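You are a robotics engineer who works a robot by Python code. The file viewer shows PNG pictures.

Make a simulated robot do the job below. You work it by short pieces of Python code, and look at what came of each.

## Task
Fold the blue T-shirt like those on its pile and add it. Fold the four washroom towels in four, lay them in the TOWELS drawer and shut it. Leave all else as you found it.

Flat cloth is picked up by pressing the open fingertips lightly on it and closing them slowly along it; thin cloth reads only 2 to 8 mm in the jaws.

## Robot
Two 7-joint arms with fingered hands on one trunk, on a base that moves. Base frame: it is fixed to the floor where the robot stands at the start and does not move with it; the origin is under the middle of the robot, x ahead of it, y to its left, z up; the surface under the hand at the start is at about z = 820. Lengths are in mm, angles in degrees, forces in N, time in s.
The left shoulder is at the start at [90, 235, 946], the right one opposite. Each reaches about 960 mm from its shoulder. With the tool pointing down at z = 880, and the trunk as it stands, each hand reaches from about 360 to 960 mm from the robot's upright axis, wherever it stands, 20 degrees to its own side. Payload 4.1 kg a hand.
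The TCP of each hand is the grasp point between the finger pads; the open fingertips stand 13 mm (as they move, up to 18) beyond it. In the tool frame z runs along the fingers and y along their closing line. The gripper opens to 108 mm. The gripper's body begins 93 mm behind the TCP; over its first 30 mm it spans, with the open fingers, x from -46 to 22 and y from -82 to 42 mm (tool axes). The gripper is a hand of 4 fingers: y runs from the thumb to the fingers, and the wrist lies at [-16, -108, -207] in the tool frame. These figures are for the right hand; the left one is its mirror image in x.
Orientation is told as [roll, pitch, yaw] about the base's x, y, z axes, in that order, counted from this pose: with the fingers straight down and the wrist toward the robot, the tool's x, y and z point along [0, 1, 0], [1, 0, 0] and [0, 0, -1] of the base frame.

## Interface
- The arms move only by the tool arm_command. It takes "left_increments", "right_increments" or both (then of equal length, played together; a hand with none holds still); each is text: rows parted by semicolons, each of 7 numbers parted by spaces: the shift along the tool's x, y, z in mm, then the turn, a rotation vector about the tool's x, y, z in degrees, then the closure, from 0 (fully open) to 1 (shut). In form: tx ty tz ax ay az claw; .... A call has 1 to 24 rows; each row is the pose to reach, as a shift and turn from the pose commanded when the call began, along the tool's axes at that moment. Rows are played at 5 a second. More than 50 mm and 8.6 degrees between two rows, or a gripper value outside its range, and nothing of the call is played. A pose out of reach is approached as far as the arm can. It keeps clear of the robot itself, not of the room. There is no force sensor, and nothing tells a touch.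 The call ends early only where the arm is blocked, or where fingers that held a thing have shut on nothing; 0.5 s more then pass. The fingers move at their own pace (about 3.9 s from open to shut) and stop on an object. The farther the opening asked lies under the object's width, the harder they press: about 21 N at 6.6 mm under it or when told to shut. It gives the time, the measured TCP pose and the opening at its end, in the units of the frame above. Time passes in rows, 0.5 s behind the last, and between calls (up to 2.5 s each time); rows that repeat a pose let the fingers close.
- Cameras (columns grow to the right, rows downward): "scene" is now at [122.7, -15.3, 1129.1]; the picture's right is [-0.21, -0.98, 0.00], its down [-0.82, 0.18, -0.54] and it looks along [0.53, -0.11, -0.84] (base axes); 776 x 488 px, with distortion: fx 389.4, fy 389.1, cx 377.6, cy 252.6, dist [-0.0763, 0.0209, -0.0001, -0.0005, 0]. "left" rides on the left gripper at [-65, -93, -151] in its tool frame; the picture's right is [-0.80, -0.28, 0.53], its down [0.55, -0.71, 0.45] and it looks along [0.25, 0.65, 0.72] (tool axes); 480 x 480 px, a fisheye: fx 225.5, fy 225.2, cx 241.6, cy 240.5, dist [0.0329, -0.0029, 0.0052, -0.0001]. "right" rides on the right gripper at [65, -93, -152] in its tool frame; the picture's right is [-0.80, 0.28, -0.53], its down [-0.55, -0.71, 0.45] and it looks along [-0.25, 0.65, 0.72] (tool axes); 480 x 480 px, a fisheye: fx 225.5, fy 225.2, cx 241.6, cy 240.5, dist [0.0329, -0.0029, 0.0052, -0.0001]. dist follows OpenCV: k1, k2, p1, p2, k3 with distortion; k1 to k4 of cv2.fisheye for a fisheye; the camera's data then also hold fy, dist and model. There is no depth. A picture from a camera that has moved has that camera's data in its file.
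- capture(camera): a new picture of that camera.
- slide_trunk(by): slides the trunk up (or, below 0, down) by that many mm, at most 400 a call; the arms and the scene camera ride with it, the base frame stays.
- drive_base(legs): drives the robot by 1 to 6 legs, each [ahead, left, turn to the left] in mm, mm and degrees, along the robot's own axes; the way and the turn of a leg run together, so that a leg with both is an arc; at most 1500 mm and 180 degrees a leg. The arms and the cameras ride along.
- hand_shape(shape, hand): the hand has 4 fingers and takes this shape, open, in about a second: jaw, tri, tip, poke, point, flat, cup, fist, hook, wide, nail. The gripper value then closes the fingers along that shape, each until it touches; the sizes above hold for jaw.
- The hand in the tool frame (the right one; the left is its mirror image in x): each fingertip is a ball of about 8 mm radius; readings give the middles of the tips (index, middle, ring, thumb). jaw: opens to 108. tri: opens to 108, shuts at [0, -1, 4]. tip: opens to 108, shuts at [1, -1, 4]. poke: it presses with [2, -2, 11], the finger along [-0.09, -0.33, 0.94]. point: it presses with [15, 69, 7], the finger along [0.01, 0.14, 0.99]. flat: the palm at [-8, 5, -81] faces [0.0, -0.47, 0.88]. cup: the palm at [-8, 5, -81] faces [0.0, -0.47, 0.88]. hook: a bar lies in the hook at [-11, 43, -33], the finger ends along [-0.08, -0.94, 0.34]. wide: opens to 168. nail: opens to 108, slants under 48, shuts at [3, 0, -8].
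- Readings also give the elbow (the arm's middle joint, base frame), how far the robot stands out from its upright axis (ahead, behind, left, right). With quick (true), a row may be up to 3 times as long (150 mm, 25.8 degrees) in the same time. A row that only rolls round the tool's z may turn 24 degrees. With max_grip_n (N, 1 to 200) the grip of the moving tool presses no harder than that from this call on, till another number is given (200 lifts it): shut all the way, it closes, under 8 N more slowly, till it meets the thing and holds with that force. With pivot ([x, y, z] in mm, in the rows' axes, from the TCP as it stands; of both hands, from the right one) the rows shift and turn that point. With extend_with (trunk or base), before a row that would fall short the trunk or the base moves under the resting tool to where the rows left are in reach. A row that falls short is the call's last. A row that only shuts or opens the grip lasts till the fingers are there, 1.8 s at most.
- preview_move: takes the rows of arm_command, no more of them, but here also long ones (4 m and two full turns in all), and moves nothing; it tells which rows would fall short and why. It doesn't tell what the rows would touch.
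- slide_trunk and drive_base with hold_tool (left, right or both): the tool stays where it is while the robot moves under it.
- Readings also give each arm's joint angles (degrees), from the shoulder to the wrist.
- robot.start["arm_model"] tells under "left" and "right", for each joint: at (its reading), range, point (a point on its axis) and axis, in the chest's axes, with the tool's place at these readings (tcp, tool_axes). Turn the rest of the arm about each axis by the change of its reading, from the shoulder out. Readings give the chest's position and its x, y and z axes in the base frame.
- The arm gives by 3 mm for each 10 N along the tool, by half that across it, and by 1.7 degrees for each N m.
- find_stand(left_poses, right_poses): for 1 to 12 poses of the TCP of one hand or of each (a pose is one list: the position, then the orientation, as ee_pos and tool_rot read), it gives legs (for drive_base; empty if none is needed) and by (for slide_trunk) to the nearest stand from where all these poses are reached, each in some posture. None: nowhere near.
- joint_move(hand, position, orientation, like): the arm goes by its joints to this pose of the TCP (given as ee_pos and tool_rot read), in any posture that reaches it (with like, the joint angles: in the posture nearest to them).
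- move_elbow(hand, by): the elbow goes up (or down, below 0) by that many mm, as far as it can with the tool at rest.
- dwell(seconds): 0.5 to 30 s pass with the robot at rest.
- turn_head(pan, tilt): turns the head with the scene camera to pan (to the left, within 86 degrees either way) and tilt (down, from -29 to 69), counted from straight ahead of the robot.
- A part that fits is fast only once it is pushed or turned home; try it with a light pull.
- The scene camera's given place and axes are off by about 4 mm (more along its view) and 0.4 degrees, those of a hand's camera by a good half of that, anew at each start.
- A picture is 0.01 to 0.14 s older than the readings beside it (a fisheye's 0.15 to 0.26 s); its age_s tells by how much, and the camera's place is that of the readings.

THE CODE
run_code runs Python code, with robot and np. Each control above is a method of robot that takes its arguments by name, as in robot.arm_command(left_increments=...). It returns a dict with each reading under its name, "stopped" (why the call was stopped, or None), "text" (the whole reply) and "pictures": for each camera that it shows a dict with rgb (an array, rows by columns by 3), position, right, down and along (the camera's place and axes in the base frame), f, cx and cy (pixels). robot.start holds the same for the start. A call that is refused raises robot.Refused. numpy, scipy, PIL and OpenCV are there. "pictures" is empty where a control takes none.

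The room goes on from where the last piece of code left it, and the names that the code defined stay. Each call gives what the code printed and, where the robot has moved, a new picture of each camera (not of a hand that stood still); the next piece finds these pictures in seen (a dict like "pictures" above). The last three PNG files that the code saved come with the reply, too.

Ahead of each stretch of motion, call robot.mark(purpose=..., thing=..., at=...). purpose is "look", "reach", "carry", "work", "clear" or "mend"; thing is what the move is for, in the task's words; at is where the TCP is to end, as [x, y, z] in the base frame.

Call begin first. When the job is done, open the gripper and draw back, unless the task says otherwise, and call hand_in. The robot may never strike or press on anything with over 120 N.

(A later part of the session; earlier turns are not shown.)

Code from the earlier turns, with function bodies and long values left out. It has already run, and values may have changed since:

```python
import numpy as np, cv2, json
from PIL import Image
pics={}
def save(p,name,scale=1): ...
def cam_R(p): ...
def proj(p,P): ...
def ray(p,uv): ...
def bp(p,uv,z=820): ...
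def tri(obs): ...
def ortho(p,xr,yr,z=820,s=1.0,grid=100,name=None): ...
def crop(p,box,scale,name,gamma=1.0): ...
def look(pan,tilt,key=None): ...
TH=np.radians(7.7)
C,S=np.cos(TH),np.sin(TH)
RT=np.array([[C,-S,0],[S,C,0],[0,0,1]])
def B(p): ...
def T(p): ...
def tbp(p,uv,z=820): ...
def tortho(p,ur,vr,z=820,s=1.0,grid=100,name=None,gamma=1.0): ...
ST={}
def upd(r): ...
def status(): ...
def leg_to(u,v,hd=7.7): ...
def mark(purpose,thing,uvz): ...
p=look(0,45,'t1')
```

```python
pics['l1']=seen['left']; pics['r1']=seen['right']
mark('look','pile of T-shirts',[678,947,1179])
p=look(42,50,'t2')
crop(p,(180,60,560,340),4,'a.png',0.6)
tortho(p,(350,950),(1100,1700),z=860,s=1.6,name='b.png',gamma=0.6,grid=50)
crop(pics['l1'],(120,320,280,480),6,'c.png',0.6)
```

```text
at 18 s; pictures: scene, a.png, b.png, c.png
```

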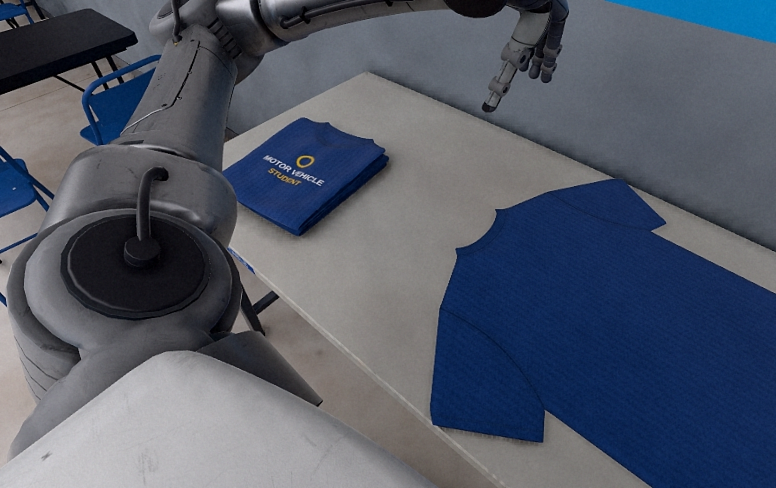

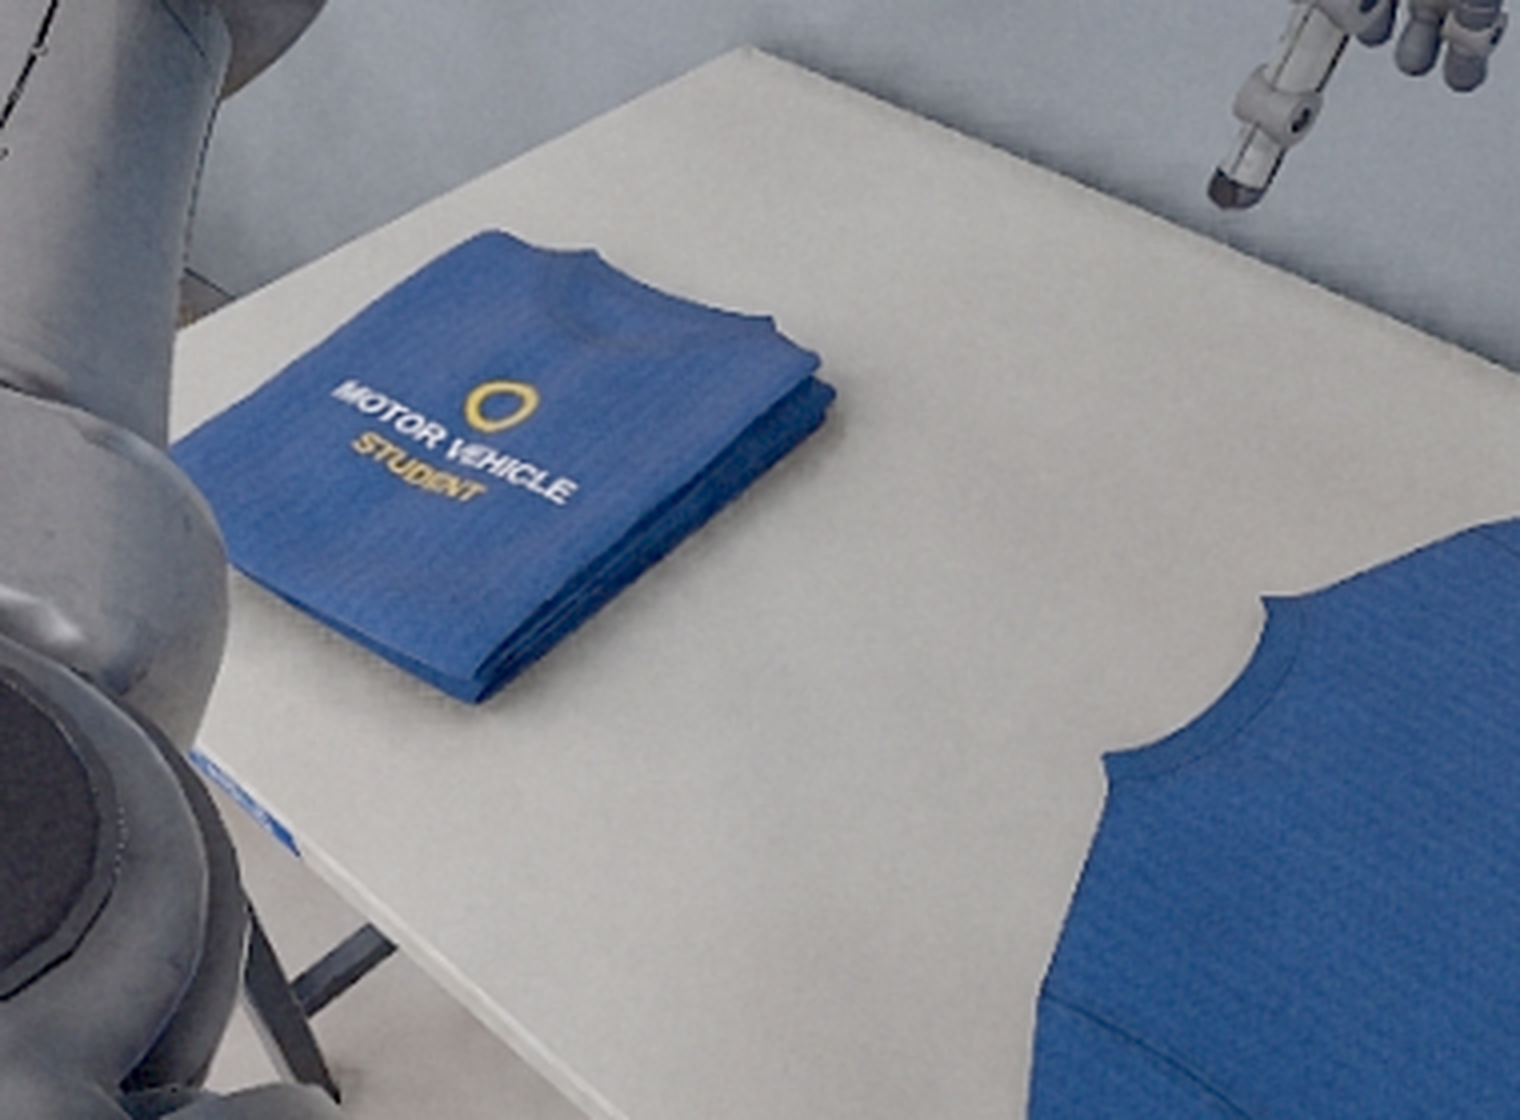

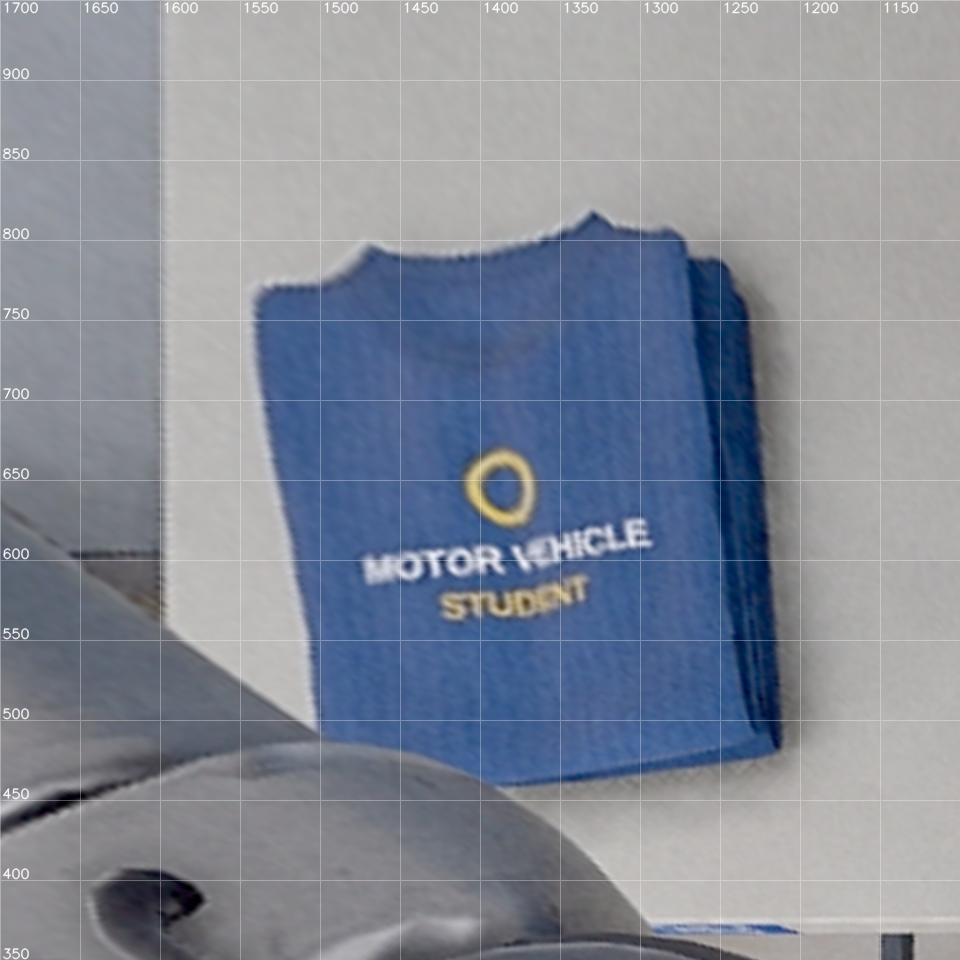

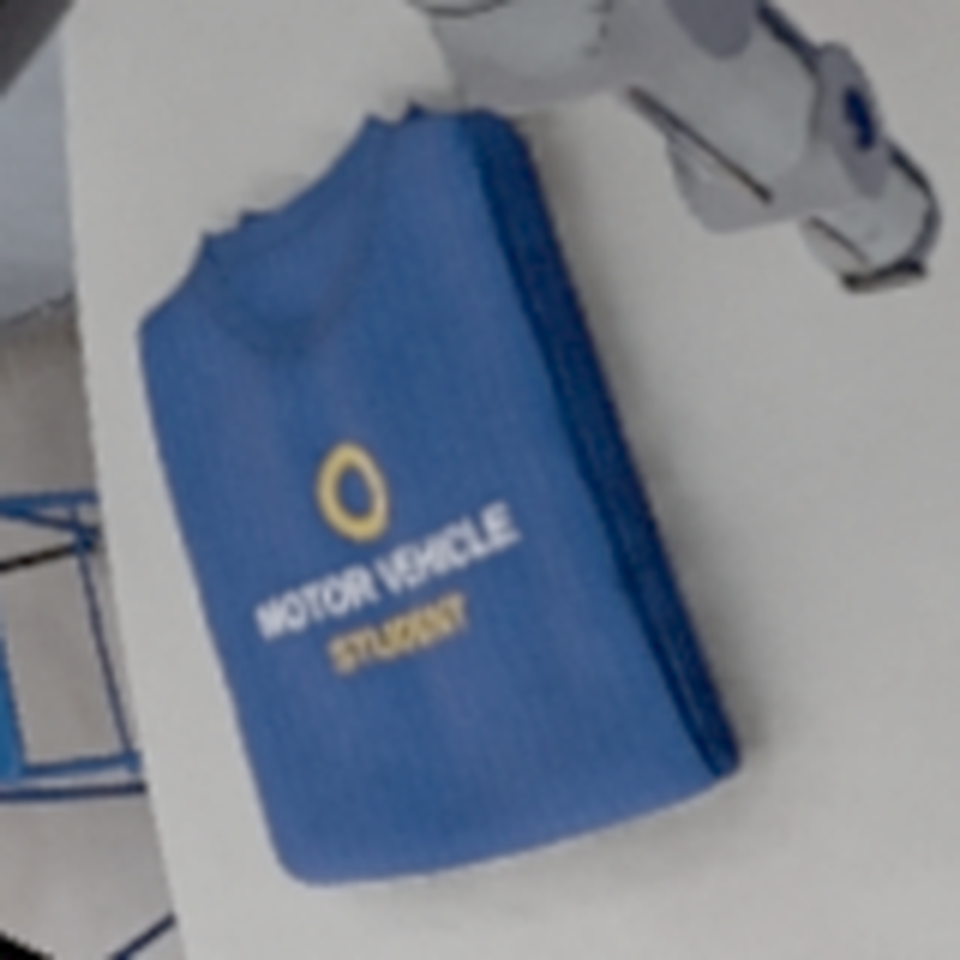

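```python
from scipy.spatial.transform import Rotation as Ro, Slerp
from scipy.interpolate import PchipInterpolator, CubicSpline
R0=np.array([[0,1,0],[1,0,0],[0,0,-1]],float).T
def ori(yaw=0,pitch=0,roll=0,tx=0,ty=0):
    # bench-frame orientation; yaw first, then lean about bench v (pitch) and bench u (roll); tx, ty: about the tool's own axes
    return Ro.from_euler('x',roll,degrees=True).as_matrix()@Ro.from_euler('y',pitch,degrees=True).as_matrix()@Ro.from_euler('z',yaw,degrees=True).as_matrix()@R0@Ro.from_euler('xy',[tx,ty],degrees=True).as_matrix()
def meas(h):
    return T(ST[h+'_ee_pos']), RT.T@Ro.from_euler('xyz',ST[h+'_tool_rot'],degrees=True).as_matrix()@R0
def rpy(Rb): return Ro.from_matrix(RT@Rb@R0.T).as_euler('xyz',degrees=True)
CMD={}
def sync(h=None):
    for k in ([h] if h else ['left','right']):
        p,R=meas(k); CMD[k]=[p,R,CMD[k][2] if k in CMD else 0.0]
sync()
def cl(w): return float(np.clip(1-w/108.,0,1))
def rows_text(h,rows):
    p0,Rr,_=CMD[h]; out=[]
    for p,R,c in rows:
        d=Rr.T@(np.array(p)-p0); rv=Ro.from_matrix(Rr.T@R).as_rotvec(degrees=True)
        out.append(' '.join('%.2f'%x for x in list(d)+list(rv))+' %.3f'%c)
    return '; '.join(out)
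def path(h,wps,n,ease=True,start=None,ts=None):
    # wps: list of (pos,R or None,closure or None); smooth path of n rows from the commanded pose
    s=start or CMD[h]; P=[np.array(s[0],float)];Rs=[s[1]];Cs=[s[2]]
    for w in wps:
        P.append(np.array(w[0],float)); Rs.append(w[1] if len(w)>1 and w[1] is not None else Rs[-1]); Cs.append(w[2] if len(w)>2 and w[2] is not None else Cs[-1])
    P=np.array(P)
    if ts is None:
        seg=[max(np.linalg.norm(P[i+1]-P[i]),5.8*np.degrees(Ro.from_matrix(Rs[i].T@Rs[i+1]).magnitude()),1) for i in range(len(P)-1)]
        t=np.r_[0,np.cumsum(seg)]/sum(seg)
    else: t=np.r_[0,ts]
    x=np.arange(1,n+1)/n
    if ease and n>3:
        v=np.minimum(1,np.minimum(np.arange(1,n+1),np.arange(n,0,-1))/2.5); x=np.cumsum(v)/v.sum()
    x=np.clip(x,0,1)
    pp=PchipInterpolator(t,P)(x); rr=Slerp(t,Ro.from_matrix(np.array(Rs)))(x).as_matrix(); cc=np.interp(x,t,Cs)
    return [(pp[i],rr[i],float(cc[i])) for i in range(n)]
def maxstep(h,rows,start=None):
    a=[tuple(start or CMD[h])]+list(rows)
    return max(np.linalg.norm(np.array(a[i+1][0])-a[i][0]) for i in range(len(rows))), max(np.degrees(Ro.from_matrix(a[i][1].T@a[i+1][1]).magnitude()) for i in range(len(rows)))
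def auto(L=None,R=None,vmax=46,amax=8.2,nmin=1,**kw):
    for n in range(nmin,100):
        l=path('left',L,n,**kw) if L else None; r=path('right',R,n,**kw) if R else None
        ms=[maxstep(h,x) for h,x in(('left',l),('right',r)) if x]
        if all(m[0]<=vmax and m[1]<=amax for m in ms): return l,r
def play(l=None,r=None,quiet=False,**kw):
    n=len(l or r); k=int(np.ceil(n/24)); sz=int(np.ceil(n/k)); res=None
    for i in range(0,n,sz):
        a={}
        if l: a['left_increments']=rows_text('left',l[i:i+sz])
        if r: a['right_increments']=rows_text('right',r[i:i+sz])
        res=upd(robot.arm_command(**a,**kw))
        for h,x in(('left',l),('right',r)):
            if x: e=x[i:i+sz][-1]; CMD[h]=[np.array(e[0],float),e[1],e[2]]
        if res['stopped']:
            print('STOPPED',res['stopped']); print(res['text']); sync(); break
    if not quiet:
        for h,x in(('left',l),('right',r)):
            if x:
                p,R_=meas(h); print(h,'at',p.round(1),'err',(p-CMD[h][0]).round(1),'ang %.1f'%np.degrees(Ro.from_matrix(R_.T@CMD[h][1]).magnitude()),'w',ST[h+'_grip_width'],'q',np.round(ST[h+'_joint angles']).astype(int),'elb',T(ST[h+'_elbow']).round(0))
    return res
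def go(L=None,R=None,vmax=46,amax=8.2,nmin=1,ts=None,**kw):
    l,r=auto(L,R,vmax,amax,nmin,ts=ts); return play(l,r,**kw)
def prev(L=None,R=None):
    a={}
    f=lambda h,W:[(w[0],w[1],CMD[h][2]) for w in W]
    if L: a['left_increments']=rows_text('left',f('left',L))
    if R: a['right_increments']=rows_text('right',f('right',R))
    r=robot.preview_move(**a); print(r['text'][:900]); return r
def tips(h):
    p,R=meas(h); return (p+np.array(ST[h+'_fingertips'])@R.T).round(1)
print('wall base',tbp(pics['t2'],(228,130),0),tbp(pics['t2'],(236,134),0))
for a,b,c in [((548,204),(240,228),None),((634,389),(169,401),None),((386,204),(130,147),None)]:
    X,res=tri([(pics['t1'],a),(pics['r1'],b)]); print(T(X).round(1),res)
for a,b in [((548,204),(437,117)),((237,308),(314,336)),((254,252),(289,281)),((390,191),(340,168))]:
    X,res=tri([(pics['t1'],a),(pics['l1'],b)]); print(T(X).round(1),res)
r=prev([([420,797,900],ori(-90)),([420,797,830],ori(-90)),([630,797,1000],ori(-90)),([840,797,845],ori(-90))],
       [([533,310,900],ori(90)),([533,310,830],ori(90)),([630,310,910],ori(90)),([727,310,845],ori(90))])
```

```text
wall base [[1197. 2996.    0.]] [[1205. 2914.    0.]]
[950.3 308.  868.9] [1.3 1.3]
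[512.8 287.3 832.1] [3. 3.]
[991.9 688.4 836.8] [2.1 2.1]
[1018.4  272.   814.9] [2.2 2.2]
[689.9 984.6 811.9] [1.4 1.4]
[844.1 983.7 814.2] [0.4 0.4]
[1070.1  676.7  815.4] [0.9 0.9]
left hand would fall short: row 1, 2, 3 (row 1: joint 4, 6 at its end (1 is at the shoulder); short by 290.0 mm and 64.0 degrees; another posture of the arm reaches the last pose; with extend_with the robot looks for a place from which the rows are in reach)
right hand would fall short: row 1, 2, 3, 4 (row 1: joint 7 at its end (1 is at the shoulder); short by 188.0 mm and 65.0 degrees; another posture of the arm reaches the last pose; with extend_with the robot looks for a place from which the rows are in reach)
left fingertips at the last pose, as now bent (base frame): [[724.0, 841.0, 842.0], [743.0, 842.0, 842.0], [761.0, 845.0, 846.0], [723.0, 964.0, 844.0]]
right fingertips at the last pose, as now bent (base frame): [[661.0, 464.0, 842.0], [680.0, 467.0, 842.0], [697.0, 470.0, 846.0], [693.0, 345.0, 844.0]]
at 18 s; pictures: scene
```

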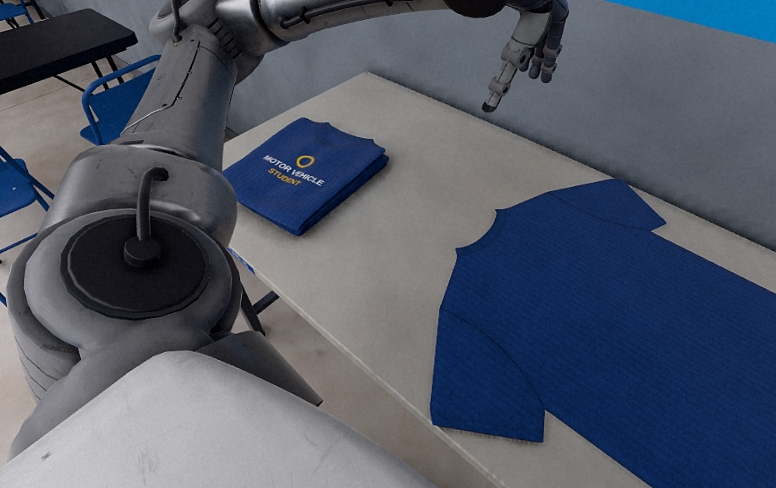

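```python
AM=robot.start['arm_model']
def _rot(a,t):
    K=np.array([[0,-a[2],a[1]],[a[2],0,-a[0]],[-a[1],a[0],0]]); return np.eye(3)+np.sin(t)*K+(1-np.cos(t))*K@K
MM={h:dict(at=np.array(AM[h]['at']),pt=np.array(AM[h]['point']),ax=np.array([np.array(a)/np.linalg.norm(a) for a in AM[h]['axis']]),tcp=np.array(AM[h]['tcp']),Rt=np.array(AM[h]['tool_axes']).T,lo=np.array(AM[h]['range'])[:,0],hi=np.array(AM[h]['range'])[:,1]) for h in('left','right')}
def fk(h,q):
    m=MM[h]; R=np.eye(3); t=np.zeros(3); pts=[];axs=[]
    for i in range(7):
        pts.append(R@m['pt'][i]+t); axs.append(R@m['ax'][i])
        Ri=_rot(m['ax'][i],np.radians(q[i]-m['at'][i])); t=R@(m['pt'][i]-Ri@m['pt'][i])+t; R=R@Ri
    return R@m['tcp']+t,R@m['Rt'],np.array(pts),np.array(axs)
def stand_now():
    b=ST['robot x, y, heading']; uv=T([b[0],b[1],0]); return (uv[0],uv[1],b[2]-7.7,ST['chest position'][2])
def chest(st):
    Rc=Ro.from_euler('z',st[2],degrees=True).as_matrix(); return np.array([st[0],st[1],st[3]])+Rc@np.array([3,-1.5,0]),Rc
def ik(h,p,R,q0,st=None,it=60,center=0.15):
    st=st or stand_now(); c,Rc=chest(st); p=Rc.T@(np.array(p,float)-c); R=Rc.T@R; m=MM[h]; q=np.array(q0,float)
    mid=(m['lo']+m['hi'])/2; half=(m['hi']-m['lo'])/2
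    for k in range(it):
        x,Rx,pts,axs=fk(h,q); e=np.r_[(p-x)/300,Ro.from_matrix(R@Rx.T).as_rotvec()]
        J=np.vstack([np.cross(axs,x-pts).T/300,axs.T])
        z=(q-mid)/half
        w=np.ones(7)
        for _ in range(2):
            Jw=J*w; Ji=Jw.T@np.linalg.inv(Jw@Jw.T+1e-3*np.eye(6)); dq=Ji@e
            if k<it-8: dq=dq+(np.diag(w)-Ji@Jw)@(-center*np.sign(z)*np.abs(z)**5)*w
            blk=((q>=m['hi']-1e-6)&(dq>0))|((q<=m['lo']+1e-6)&(dq<0))
            if not blk.any(): break
            w[blk]=0
        dq=np.degrees(dq*w); dq*=min(1,15/(np.abs(dq).max()+1e-9)); q=np.clip(q+dq,m['lo'],m['hi'])
    x,Rx,pts,axs=fk(h,q)
    return q,np.linalg.norm(p-x),np.degrees(Ro.from_matrix(R@Rx.T).magnitude()),c+pts@Rc.T
def margin(h,q): return float(np.minimum(q-MM[h]['lo'],MM[h]['hi']-q).min())
def sols(h,p,R,st=None,n=24):
    rs=np.random.RandomState(0); out=[]
    for i in range(n):
        q0=rs.uniform(MM[h]['lo']*0.7,MM[h]['hi']*0.7); q0[3]=90
        q,e,a,pts=ik(h,p,R,q0,st,it=80)
        if e<2 and a<1 and not any(np.abs(q-o[0]).max()<40 for o in out): out.append((q,pts))
    for q,pts in out: print('  ',h,q.round().astype(int),'marg %.0f'%margin(h,q),'elb',pts[3].round(0))
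    return out
def simpath(h,wps,q0=None,st=None,start=None,verbose=True):
    q=np.array(q0 if q0 is not None else ST[h+'_joint angles'],float); s=list(start or CMD[h]); ok=True
    for w in wps:
        n=int(max(2,np.linalg.norm(np.array(w[0])-s[0])/40,np.degrees(Ro.from_matrix(s[1].T@w[1]).magnitude())/8))
        we=0;wm=99
        for p,R,c in path(h,[w[:2]],n,ease=False,start=s):
            q,e,a,pts=ik(h,p,R,q,st,it=16); we=max(we,e,a); wm=min(wm,margin(h,q))
        if verbose: print('  ',h,np.round(w[0]),q.round().astype(int),'err %.0f marg %.0f'%(we,wm),'elb',pts[3].round(0))
        s=[np.array(w[0],float),w[1],0]; ok&=we<3
    return q,ok
for h in('left','right'):
    x,Rx,pts,axs=fk(h,ST[h+'_joint angles']); c,Rc=chest(stand_now()); print(c+Rc@x,meas(h)[0])
for yaw in (0,-45,-90):
    print('yaw',yaw); sols('left',[420,797,830],ori(yaw),(30,640,0,1214)); sols('right',[533,310,830],ori(-yaw),(30,640,0,1214))
    simpath('left',[([420,797,830],ori(yaw)),([630,797,1000],ori(yaw)),([840,797,845],ori(yaw))],st=(30,703,0,1214))
    simpath('right',[([533,310,830],ori(-yaw)),([727,310,845],ori(-yaw))],st=(30,703,0,1214))
```

```text
[ 674.10490124  946.91890337 1182.90672654] [ 678.13711867  947.28043275 1178.7       ]
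[ 632.58281349  365.90000307 1134.6124961 ] [ 636.3442268   367.25008511 1130.7       ]
yaw 0
   left [  72   52 -100  142 -155   88  -65] marg 2 elb [ 435. 1089. 1183.]
   left [-11   3 -34 141 -20 -97  21] marg 3 elb [ 54. 883. 833.]
   right [   5    4   29  123 -162   95  160] marg 2 elb [161. 356. 838.]
   right [  0  33 -13 130  17 -85  30] marg 14 elb [134. 195. 891.]
   right [  45   81  -67  121 -142   52 -109] marg 22 elb [ 262.   48. 1194.]
   left [420 797 830] [   7   22  -58  139  -16 -106   57] err 5 marg 0 elb [ 168. 1056.  854.]
   left [ 630  797 1000] [  37  -12  -10  114  -17 -115   13] err 0 marg 0 elb [337. 829. 927.]
   left [840 797 845] [ 49   6 -24  62   7 -71  34] err 0 marg 6 elb [418. 923. 985.]
   right [533 310 830] [  34   86  -58  115 -136   42 -120] err 0 marg 28 elb [ 216.   94. 1204.]
   right [727 310 845] [  60   69  -77   78 -110   36 -145] err 0 marg 27 elb [ 349.  160. 1192.]
yaw -45
   left [  -5   15    2  133 -140   95  152] marg 11 elb [ 99. 977. 843.]
   left [  -7    3  -15  144   20 -103  -21] marg 0 elb [ 85. 891. 831.]
   left [  48   70  -74  135 -141   48 -136] marg 9 elb [ 314. 1197. 1149.]
   left [ 48  70 -99 143   3 -49  69] marg 1 elb [ 303. 1202. 1142.]
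   right [   5   50   -3  103 -109   69  147] marg 25 elb [163. 109. 971.]
   right [ 90  -8 142 124 134  99  24] marg 5 elb [ 477.  537. 1171.]
   right [  3  51 -12 125  59 -69 -10] marg 19 elb [151. 107. 971.]
   right [  98   72 -139  107 -137   -3 -129] marg 8 elb [ 358.  121. 1336.]
   right [  86  -10  122  107  -46 -102 -131] marg 13 elb [ 473.  536. 1150.]
   right [ 103   68 -147  121  149   14  -51] marg 0 elb [ 376.  145. 1356.]
   left [420 797 830] [  1  22 -38 143  17 -91   8] err 0 marg 0 elb [ 134. 1066.  853.]
   left [ 630  797 1000] [ 49  44 -41 123  57 -80  28] err 0 marg 2 elb [ 398. 1150. 1068.]
   left [840 797 845] [ 61  27 -54  62  67 -52  -6] err 0 marg 29 elb [ 462. 1025. 1077.]
   right [533 310 830] [ 100   75 -145  103 -150  -11 -118] err 8 marg 0 elb [ 341.  173. 1343.]
   right [727 310 845] [  96   51 -147   65 -153  -32  -95] err 0 marg 0 elb [ 451.  284. 1305.]
yaw -90
   left [ 21  56 -38 116 -98  65 133] marg 28 elb [ 244. 1175. 1014.]
   left [ 16  53 -38 138  69 -71 -25] marg 6 elb [ 219. 1167.  989.]
   left [ 101   52 -136  121 -143   -3 -142] marg 11 elb [ 445. 1051. 1338.]
   left [ 54  72 -90 139  62 -33  -8] marg 5 elb [ 319. 1198. 1172.]
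   right [ 26  67 -40  88 -71  67  98] marg 48 elb [ 249.   68. 1084.]
   right [ 92  -1 138 111 101 100  -7] marg 9 elb [ 492.  500. 1199.]
   right [ 22  66 -30 111  98 -70 -57] marg 33 elb [ 235.   67. 1073.]
   right [  86   -5  123   88  -69 -107 -162] marg 8 elb [ 485.  504. 1158.]
   left [420 797 830] [ 42  59 -73 138  58 -49  -4] err 0 marg 3 elb [ 327. 1228. 1081.]
   left [ 630  797 1000] [ 69  54 -59 108 102 -62 -27] err 0 marg 8 elb [ 425. 1168. 1193.]
   left [840 797 845] [ 77  10 -42  10  93 -76 -86] err 32 marg 8 elb [ 495.  890. 1156.]
   right [533 310 830] [  96   63 -147   87 -164  -43 -134] err 41 marg 0 elb [ 401.  220. 1319.]
   right [727 310 845] [  85   40 -144   32 -163  -75 -117] err 8 marg 0 elb [ 478.  326. 1217.]
at 18 s; pictures: none, as the robot has not moved
```

```python
for st in [(98,703,0.4,1214),(98,703,0.4,1274),(98,703,0.4,1300)]:
    print(st)
    s=[CMD['left'][0]+[0,0,st[3]-1214],CMD['left'][1],0]
    simpath('left',[([480,810,960],ori(-80)),([428,797,830],ori(-90)),([630,797,990],ori(-90)),([832,797,845],ori(-90))],st=st,start=s)
    q,e,a,_=ik('right',[533,310,930],ori(90),[30,66,-40,105,98,-65,-50],st)
    simpath('right',[([533,310,830],ori(90)),([630,310,910],ori(90)),([727,310,845],ori(90))],q0=q,st=st,start=[np.array([533,310,930.]),ori(90),0])
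```

```text
(98, 703, 0.4, 1214)
   left [480 810 960] [  22   19  -14  144   69 -115   -7] err 56 marg 0 elb [ 347. 1049.  890.]
   left [428 797 830] [  -2    7  -21  144   45 -115  -40] err 23 marg 0 elb [180. 978. 832.]
   left [630 797 990] [ 50  48 -38 122  89 -78 -17] err 0 marg 1 elb [ 458. 1171. 1087.]
   left [832 797 845] [ 62  28 -50  60  94 -71 -59] err 0 marg 30 elb [ 531. 1034. 1089.]
   right [533 310 830] [  8  77 -22 116 106 -65 -66] err 0 marg 25 elb [ 233.   96. 1120.]
   right [630 310 910] [ 28  72 -25 104 110 -78 -63] err 0 marg 32 elb [ 314.  115. 1127.]
   right [727 310 845] [ 41  58 -35  77 104 -81 -74] err 0 marg 34 elb [ 402.  178. 1088.]
(98, 703, 0.4, 1274)
   left [480 810 960] [  11   14  -16  144   55 -115  -19] err 16 marg 0 elb [ 273. 1022.  914.]
   left [428 797 830] [  1  30 -37 138  48 -86 -32] err 0 marg 0 elb [ 196. 1117.  934.]
   left [630 797 990] [ 45  46 -41 120  83 -75 -21] err 0 marg 7 elb [ 441. 1167. 1111.]
   left [832 797 845] [ 60  23 -49  51  92 -69 -66] err 0 marg 32 elb [ 527. 1006. 1125.]
   right [533 310 830] [  9  72 -28 111 102 -63 -70] err 0 marg 29 elb [ 238.  106. 1149.]
   right [630 310 910] [ 26  69 -29 100 106 -74 -67] err 0 marg 36 elb [ 314.  124. 1160.]
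   right [727 310 845] [ 39  54 -36  71 101 -79 -80] err 0 marg 36 elb [ 406.  195. 1121.]
(98, 703, 0.4, 1300)
   left [480 810 960] [   7   12  -18  144   50 -113  -25] err 12 marg 0 elb [ 246. 1011.  931.]
   left [428 797 830] [  2  34 -42 135  47 -78 -32] err 0 marg 2 elb [ 202. 1139.  972.]
   left [630 797 990] [ 43  45 -43 119  81 -73 -23] err 0 marg 10 elb [ 433. 1166. 1125.]
   left [832 797 845] [ 60  20 -49  45  92 -68 -70] err 0 marg 33 elb [ 527.  988. 1144.]
   right [533 310 830] [  9  70 -31 108 100 -62 -72] err 0 marg 31 elb [ 241.  112. 1160.]
   right [630 310 910] [ 25  67 -30  98 104 -73 -69] err 0 marg 39 elb [ 315.  129. 1174.]
   right [727 310 845] [ 39  51 -37  68 100 -78 -82] err 0 marg 37 elb [ 410.  205. 1136.]
at 18 s; pictures: none, as the robot has not moved
```

```python
def jmove(h,p,R,like=None):
    kw=dict(hand=h,position=[float(x) for x in B(p)],orientation=[float(x) for x in rpy(R)])
    if like is not None: kw['like']=[float(x) for x in like]
    r=upd(robot.joint_move(**kw)); sync(h); return r
def trunk(by,**kw):
    r=upd(robot.slide_trunk(by=by,**kw)); sync(); return r
def drive(u,v,hd=7.7,**kw):
    r=upd(robot.drive_base(legs=[leg_to(u,v,hd)],**kw)); sync(); return r
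mark('reach','blue T-shirt, near hem corner and sleeve',[533,310,850])
upd(robot.turn_head(pan=-8,tilt=52))
trunk(85)
q,e,a,_=ik('right',[533,310,960],ori(90),[20,66,-30,110,100,-65,-65])
print(q.round(),e,a)
r=jmove('right',[533,310,960],ori(90),q); status()
```

```text
[  8.  80. -18. 119. 110. -67. -64.] 1.2710574864626038e-13 2.918763111646365e-14
left uvz [ 678.4  946.2 1263.8] rot [0.1, 0.1, 8.1] w 107.6 q [ 67.  69. -37. 132.  70. -98.  70.] elb [ 426. 1239. 1325.]
right uvz [533.2 309.6 960. ] rot [-0.1, 0.1, 98.0] w 108.0 q [  7.  80. -17. 119. 110. -67. -64.] elb [ 227.   90. 1233.]
base uv [ 98. 703.] hd 8.1 chest z 1299.2 t 26.1 stopped None
at 26 s; pictures: scene, right, left
```

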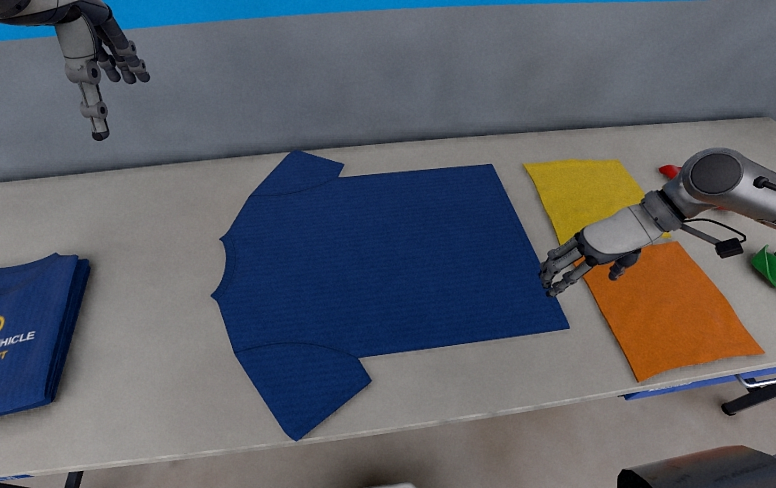

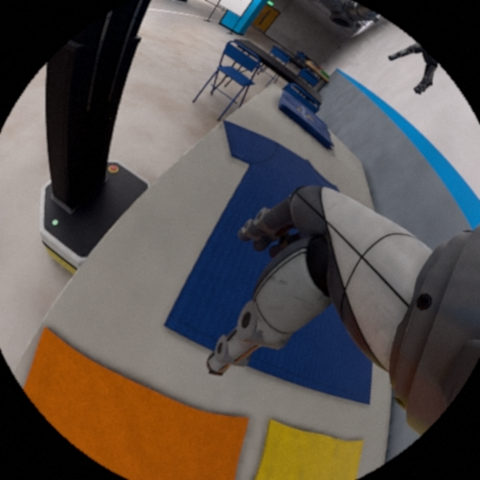

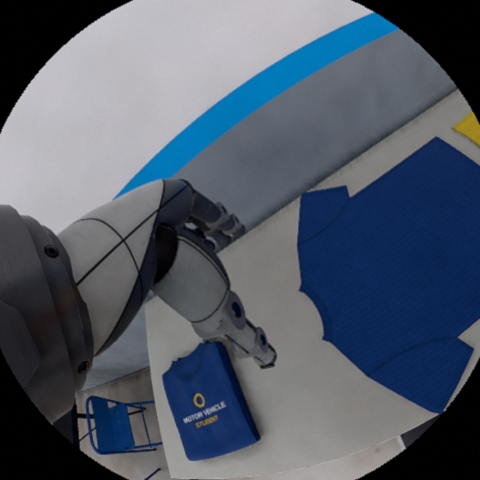

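```python
pics['t3']=seen['scene'];pics['r3']=seen['right'];pics['l3']=seen['left']
for a,b in [((569,328),(164,325)),((493,164),(370,404)),((638,381),(46,326)),((297,440),(224,121))]:
    X,res=tri([(pics['t3'],a),(pics['r3'],b)]); print(T(X).round(1),res)
for a,b in [((297,440),(441,413)),((371,381),(474,349)),((211,296),(324,340))]:
    X,res=tri([(pics['t3'],a),(pics['l3'],b)]); print(T(X).round(1),res)
p=pics['r3']
for uv in [(106,190),(112,140),(125,80),(140,30)]:
    o=T(p['position']); d=T(ray(p,uv)[0]); print(uv,[(o+d*(vv-o[1])/d[1]).round(0) for vv in (700,780)])
tortho(pics['t3'],(350,750),(200,1000),z=820,s=2,name='a.png',gamma=0.7,grid=50)
tortho(pics['r3'],(350,750),(100,600),z=820,s=2,name='b.png',gamma=0.7,grid=50)
r=prev([([590,870,1080],ori(-45)),([470,810,920],ori(-85)),([428,797,850],ori(-90)),([428,797,830],ori(-90)),([520,797,950],ori(-90)),([630,797,990],ori(-90)),([832,797,845],ori(-90))])
```

```text
[512.7 281.7 828.5] [0.8 0.8]
[994.2 281.4 834.1] [0.7 0.7]
[393.2 203.3 832.3] [2. 2.]
[384.9 805.7 822.9] [2.7 2.7]
[382.2 807.8 818.7] [2.5 2.5]
[464.9 674.4 820.8] [1.3 1.3]
[683.3 981.  819. ] [1.2 1.2]
(106, 190) [array([131., 700., 369.]), array([ 75., 780., 247.])]
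(112, 140) [array([122., 700., 617.]), array([ 64., 780., 535.])]
(125, 80) [array([116., 700., 824.]), array([ 57., 780., 776.])]
(140, 30) [array([110., 700., 960.]), array([ 51., 780., 935.])]
every row is in reach
left fingertips at the last pose, as now bent (base frame): [[716.0, 840.0, 842.0], [735.0, 842.0, 842.0], [752.0, 844.0, 846.0], [715.0, 963.0, 844.0]]
at 26 s; pictures: scene, a.png, b.png
```

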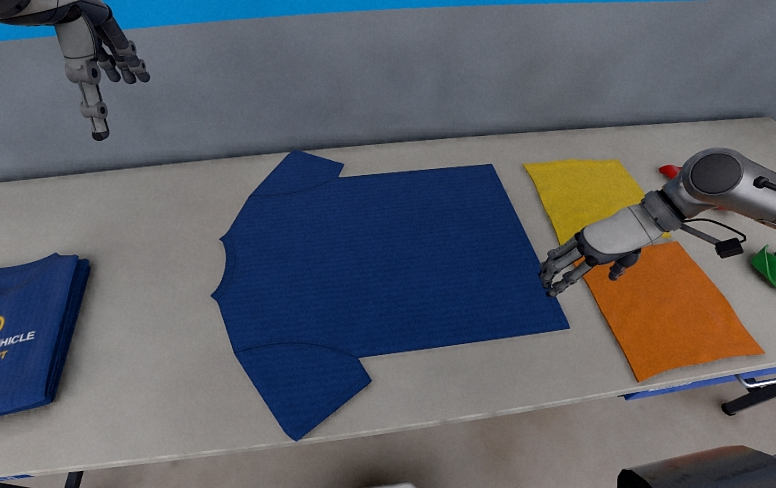

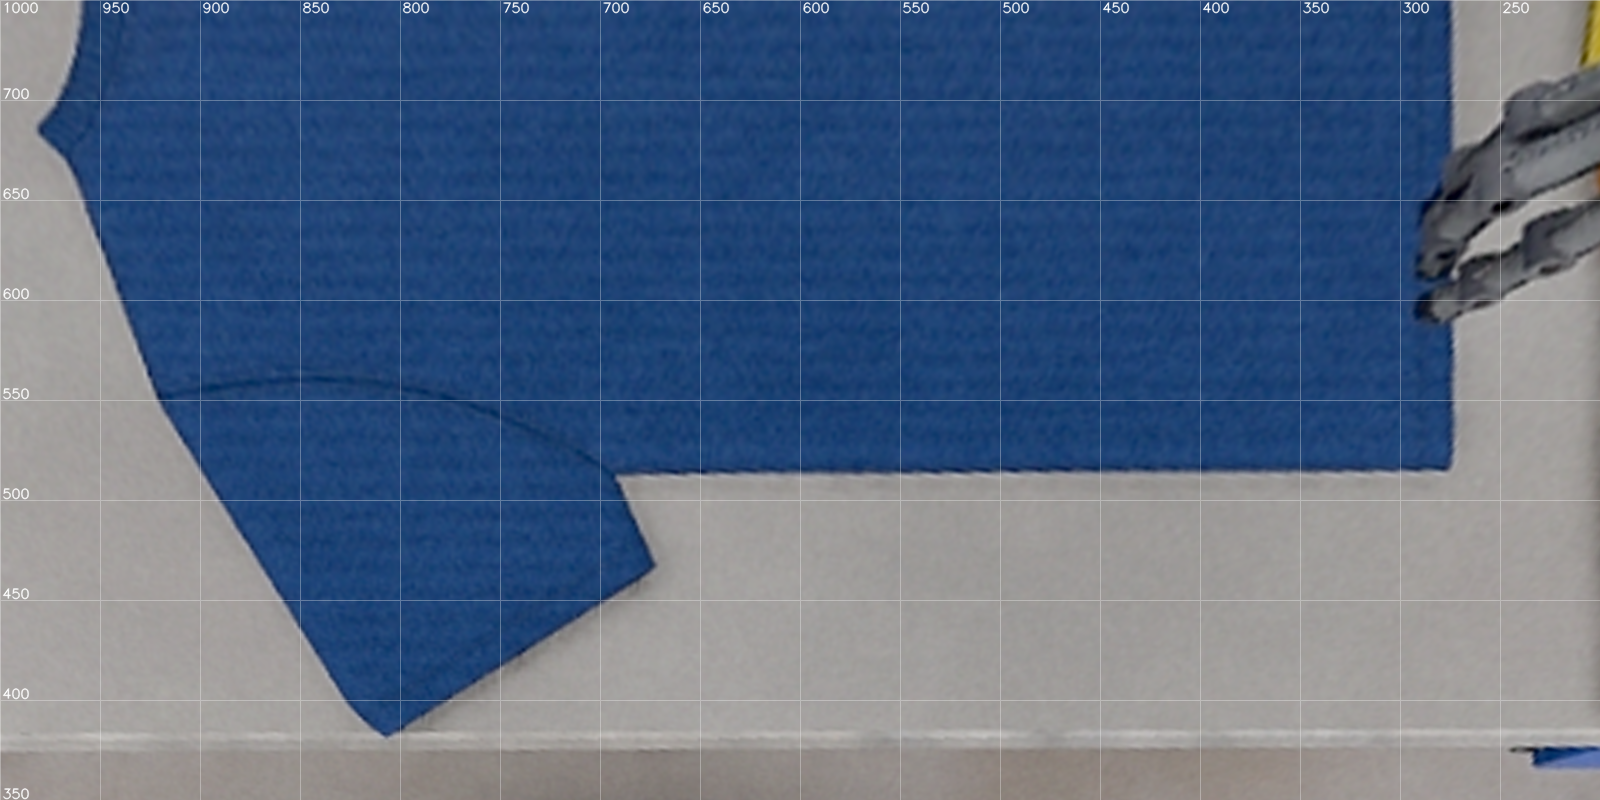

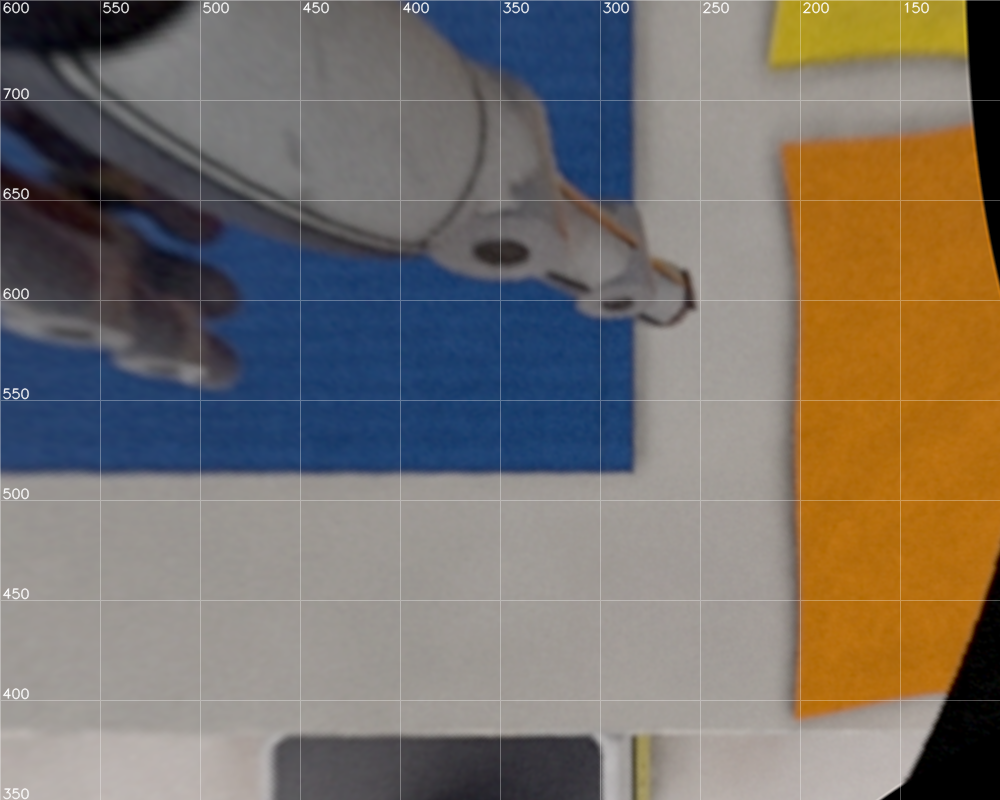

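```python
W=cl(46)
mark('reach','blue T-shirt, near sleeve and hem corner',[428,797,858])
l,_=auto(L=[([590,870,1080],ori(-45),W*0.6),([465,808,920],ori(-85),W),([426,797,858],ori(-90),W)])
r=path('right',[([531,319,858],ori(90),W)],len(l))
r=[(p,R,min(W,W*(i+1)/8)) for i,(p,R,c) in enumerate(r)]
print(len(l))
res=play(l,r)
print(ST['left_fingertips'],ST['right_fingertips']); print(tips('left'),tips('right'))
```

```text
14
left at [424.6 798.4 859. ] err [-1.4  1.4  1. ] ang 0.1 w 47.6 q [ -2  26 -33 139  47 -91 -35] elb [ 177. 1093.  945.]
right at [530.4 319.3 858.1] err [-0.6  0.3  0.1] ang 0.2 w 44.4 q [  7  71 -25 113  99 -64 -68] elb [ 231.  110. 1165.]
[[-7.9, 30.3, 3.5], [10.4, 31.2, 4.2], [26.7, 30.6, 0.1], [2.6, -31.2, 3.3]] [[8.0, 31.3, 4.7], [-10.6, 30.8, 3.3], [-26.7, 31.2, 0.1], [-2.3, -31.1, 2.9]]
[[416.7 768.1 855.6]
 [434.9 767.2 854.9]
 [451.3 767.8 859. ]
 [427.3 829.6 855.6]] [[522.5 350.6 853.4]
 [541.1 350.1 854.8]
 [557.2 350.4 858. ]
 [532.6 288.2 855.2]]
at 30 s; pictures: scene, right, left
```

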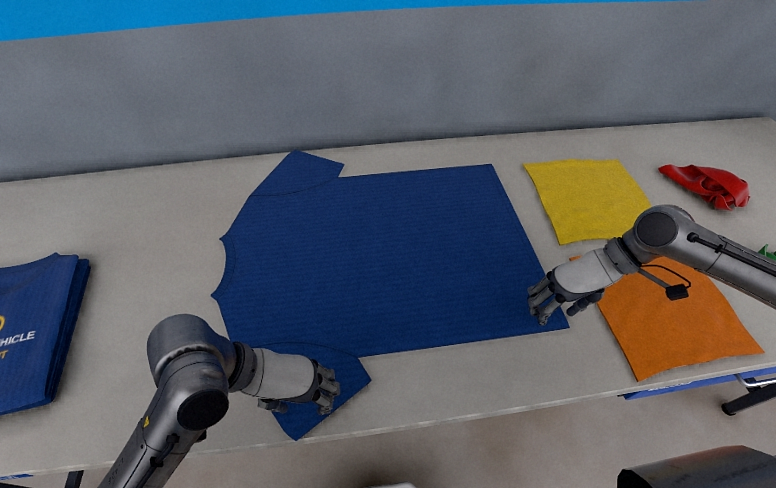

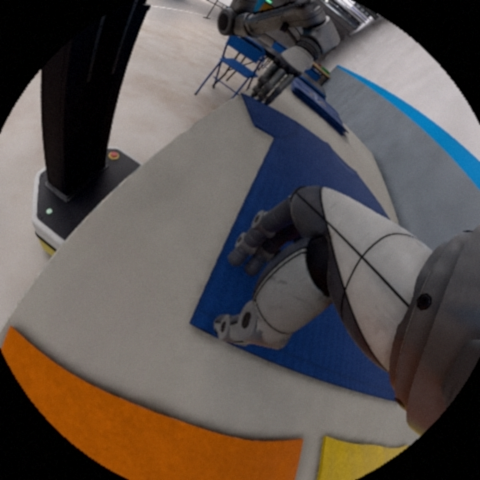

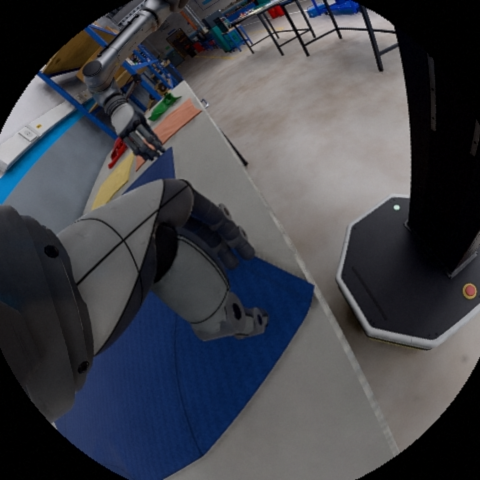

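```python
pics['t4']=seen['scene'];pics['r4']=seen['right'];pics['l4']=seen['left']
def subpix(p,uv,win=4):
    g=cv2.cvtColor(p['rgb'],cv2.COLOR_RGB2GRAY).astype(np.float32)
    c=cv2.cornerSubPix(g,np.array([[uv]],np.float32),(win,win),(-1,-1),(3,40,0.01)); return c[0,0]
a=subpix(pics['r3'],(164,325)); b=subpix(pics['r4'],(191,322)); print(a,b)
X,res=tri([(pics['r3'],a),(pics['r4'],b)]); print(T(X),res)
X,res=tri([(pics['r1'],subpix(pics['r1'],(169,401))),(pics['r4'],b)]); print(T(X),res)
X,res=tri([(pics['l3'],subpix(pics['l3'],(441,413))),(pics['l4'],subpix(pics['l4'],(314,285)))]); print(T(X),res)
def overlay(p,P,name,box=None,scale=3,gamma=0.7):
    im=(255*(p['rgb']/255.)**gamma).astype(np.uint8); box=box or (0,0,im.shape[1],im.shape[0])
    im=cv2.resize(im[box[1]:box[3],box[0]:box[2]],None,fx=scale,fy=scale,interpolation=cv2.INTER_CUBIC)
    if P is not None and len(P):
      for uv in proj(p,np.array(P,float)@RT.T):
        if np.isfinite(uv).all(): cv2.circle(im,(int((uv[0]-box[0]+.5)*scale),int((uv[1]-box[1]+.5)*scale)),4,(255,0,255),1,cv2.LINE_AA)
    Image.fromarray(im).save(name)
tl=tips('left'); tr=tips('right'); dn=lambda t:np.c_[t[:,:2],np.full(len(t),823)]
overlay(pics['l4'],np.r_[tl,dn(tl)],'a.png',(160,170,360,400),4)
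overlay(pics['r4'],np.r_[tr,dn(tr)],'b.png',(140,170,340,400),4)
overlay(pics['t4'],np.r_[tl,tr],'c.png',(230,250,630,460),4)
```

```text
[163.12926 324.62616] [188.84554 322.32443]
[513.95894554 283.79552903 818.8       ] [0.3 0.3]
[512.9171505  285.04639397 816.5       ] [2. 2.]
[380.20867915 811.87782966 815.2       ] [1.3 1.3]
at 30 s; pictures: a.png, b.png, c.png
```

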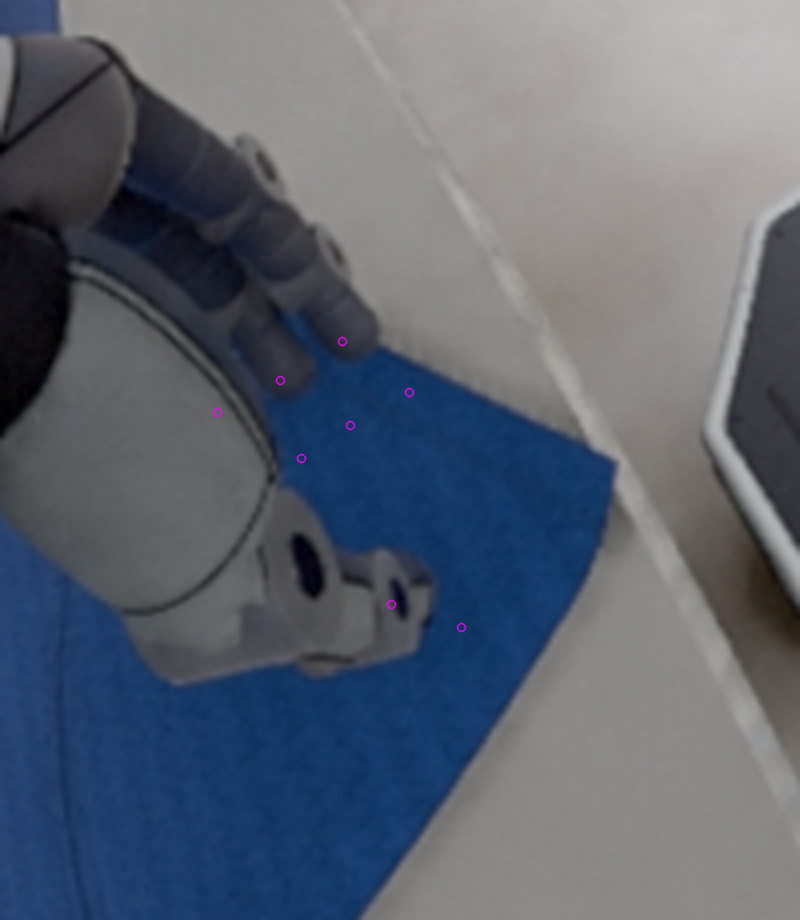

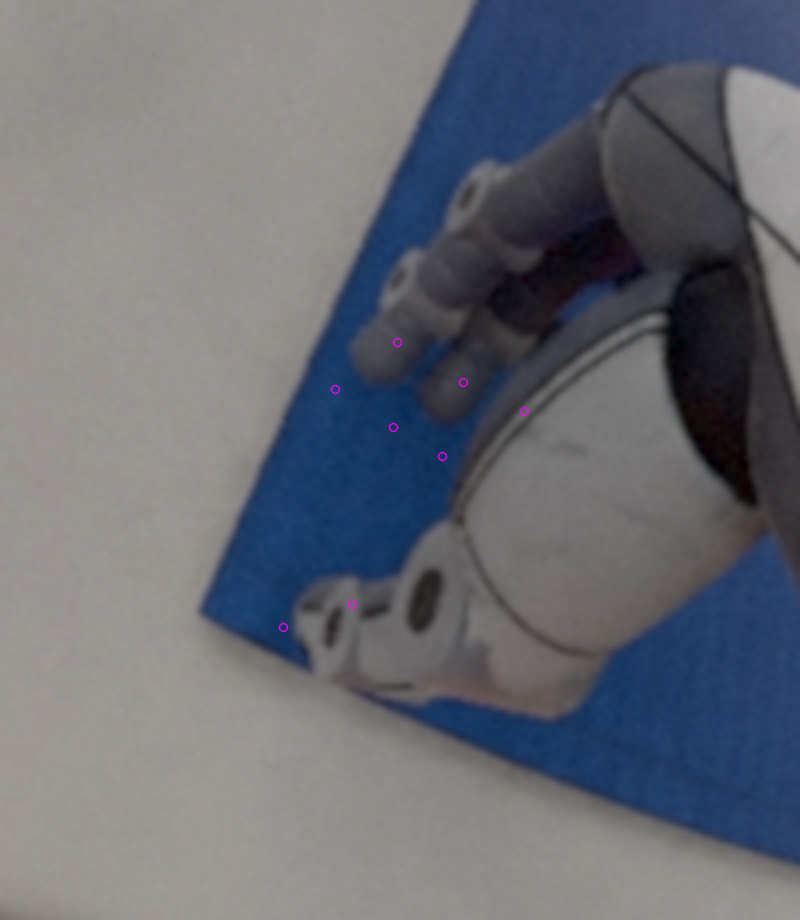

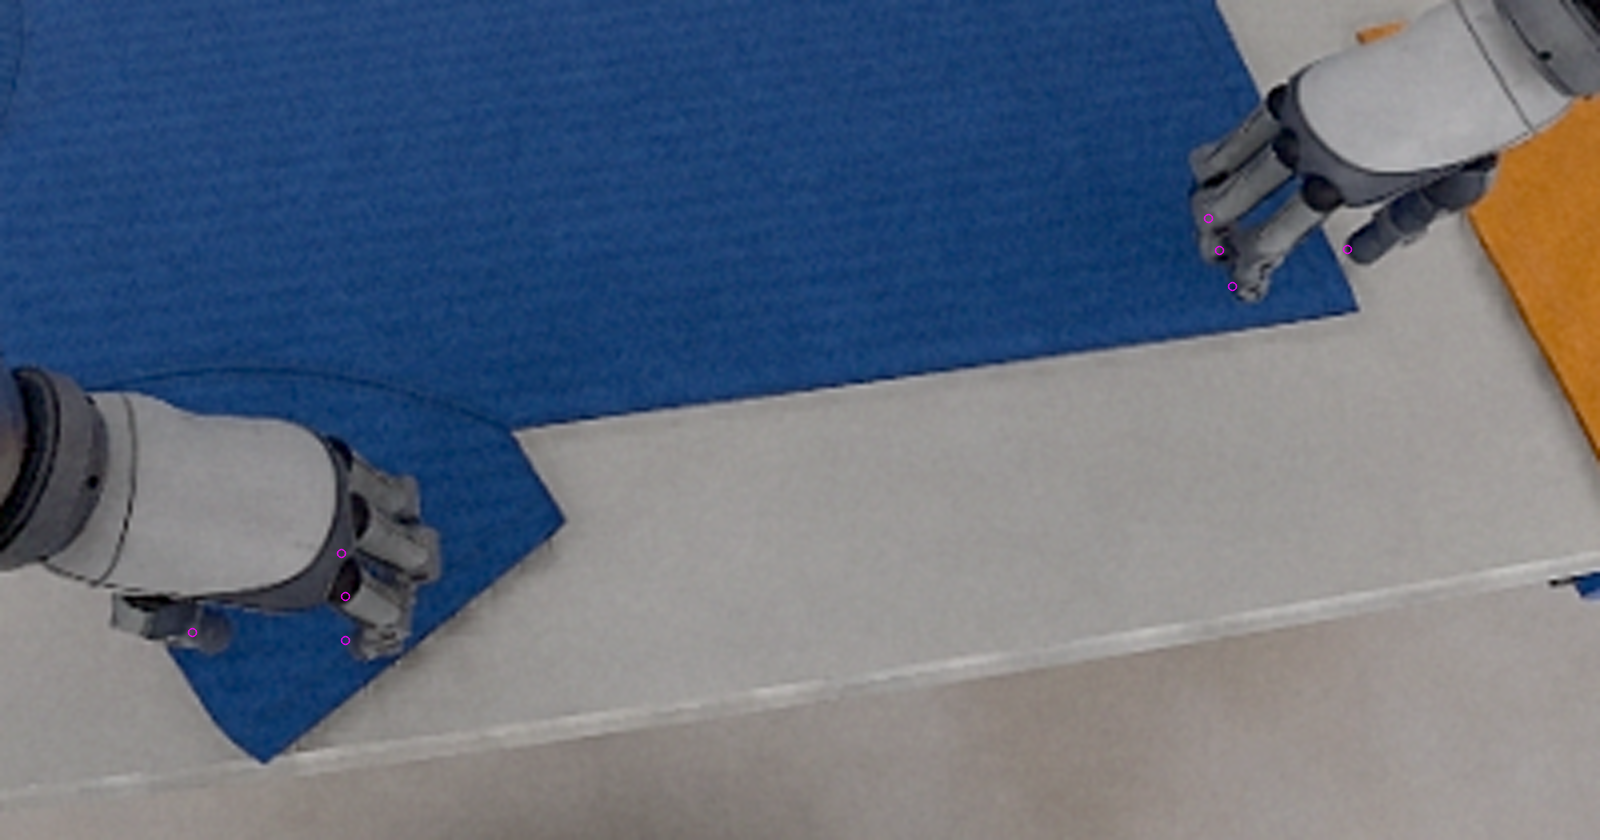

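```python
def fix(p):
    if p['model']=='radial' and not p.get('fixed'):
        p['cx']=p['cx']+4.5; p['cy']=p['cy']+1.2; p['fixed']=True
    return p
for k in pics: fix(pics[k])
mark('reach','blue T-shirt, near sleeve and hem corner',[424,801,830])
res=go(L=[([424,801,830],)],R=[([531,322,830],)],nmin=4)
print(ST['left_fingertips'],ST['right_fingertips']); print(tips('left'),tips('right'))
```

```text
left at [422.6 801.3 833.9] err [-1.4  0.3  3.9] ang 0.5 w 47.6 q [ -4  26 -34 136  46 -87 -38] elb [ 164. 1096.  947.]
right at [531.2 322.1 833.9] err [0.2 0.1 3.9] ang 0.3 w 46.4 q [  7  68 -27 110  97 -63 -69] elb [ 233.  117. 1148.]
[[-7.9, 31.9, 4.0], [10.4, 31.2, 4.2], [26.7, 30.6, 0.1], [2.6, -31.2, 3.3]] [[8.1, 30.0, 4.0], [-9.5, 29.5, 4.2], [-26.7, 31.2, 0.1], [-2.4, -32.2, 3.6]]
[[414.7 769.4 830.2]
 [433.  770.1 830. ]
 [449.3 770.7 834.1]
 [425.2 832.5 830.3]] [[523.2 352.2 829.8]
 [540.8 351.6 829.7]
 [558.  353.2 833.8]
 [533.4 289.9 830.4]]
at 32 s; pictures: scene, right, left
```

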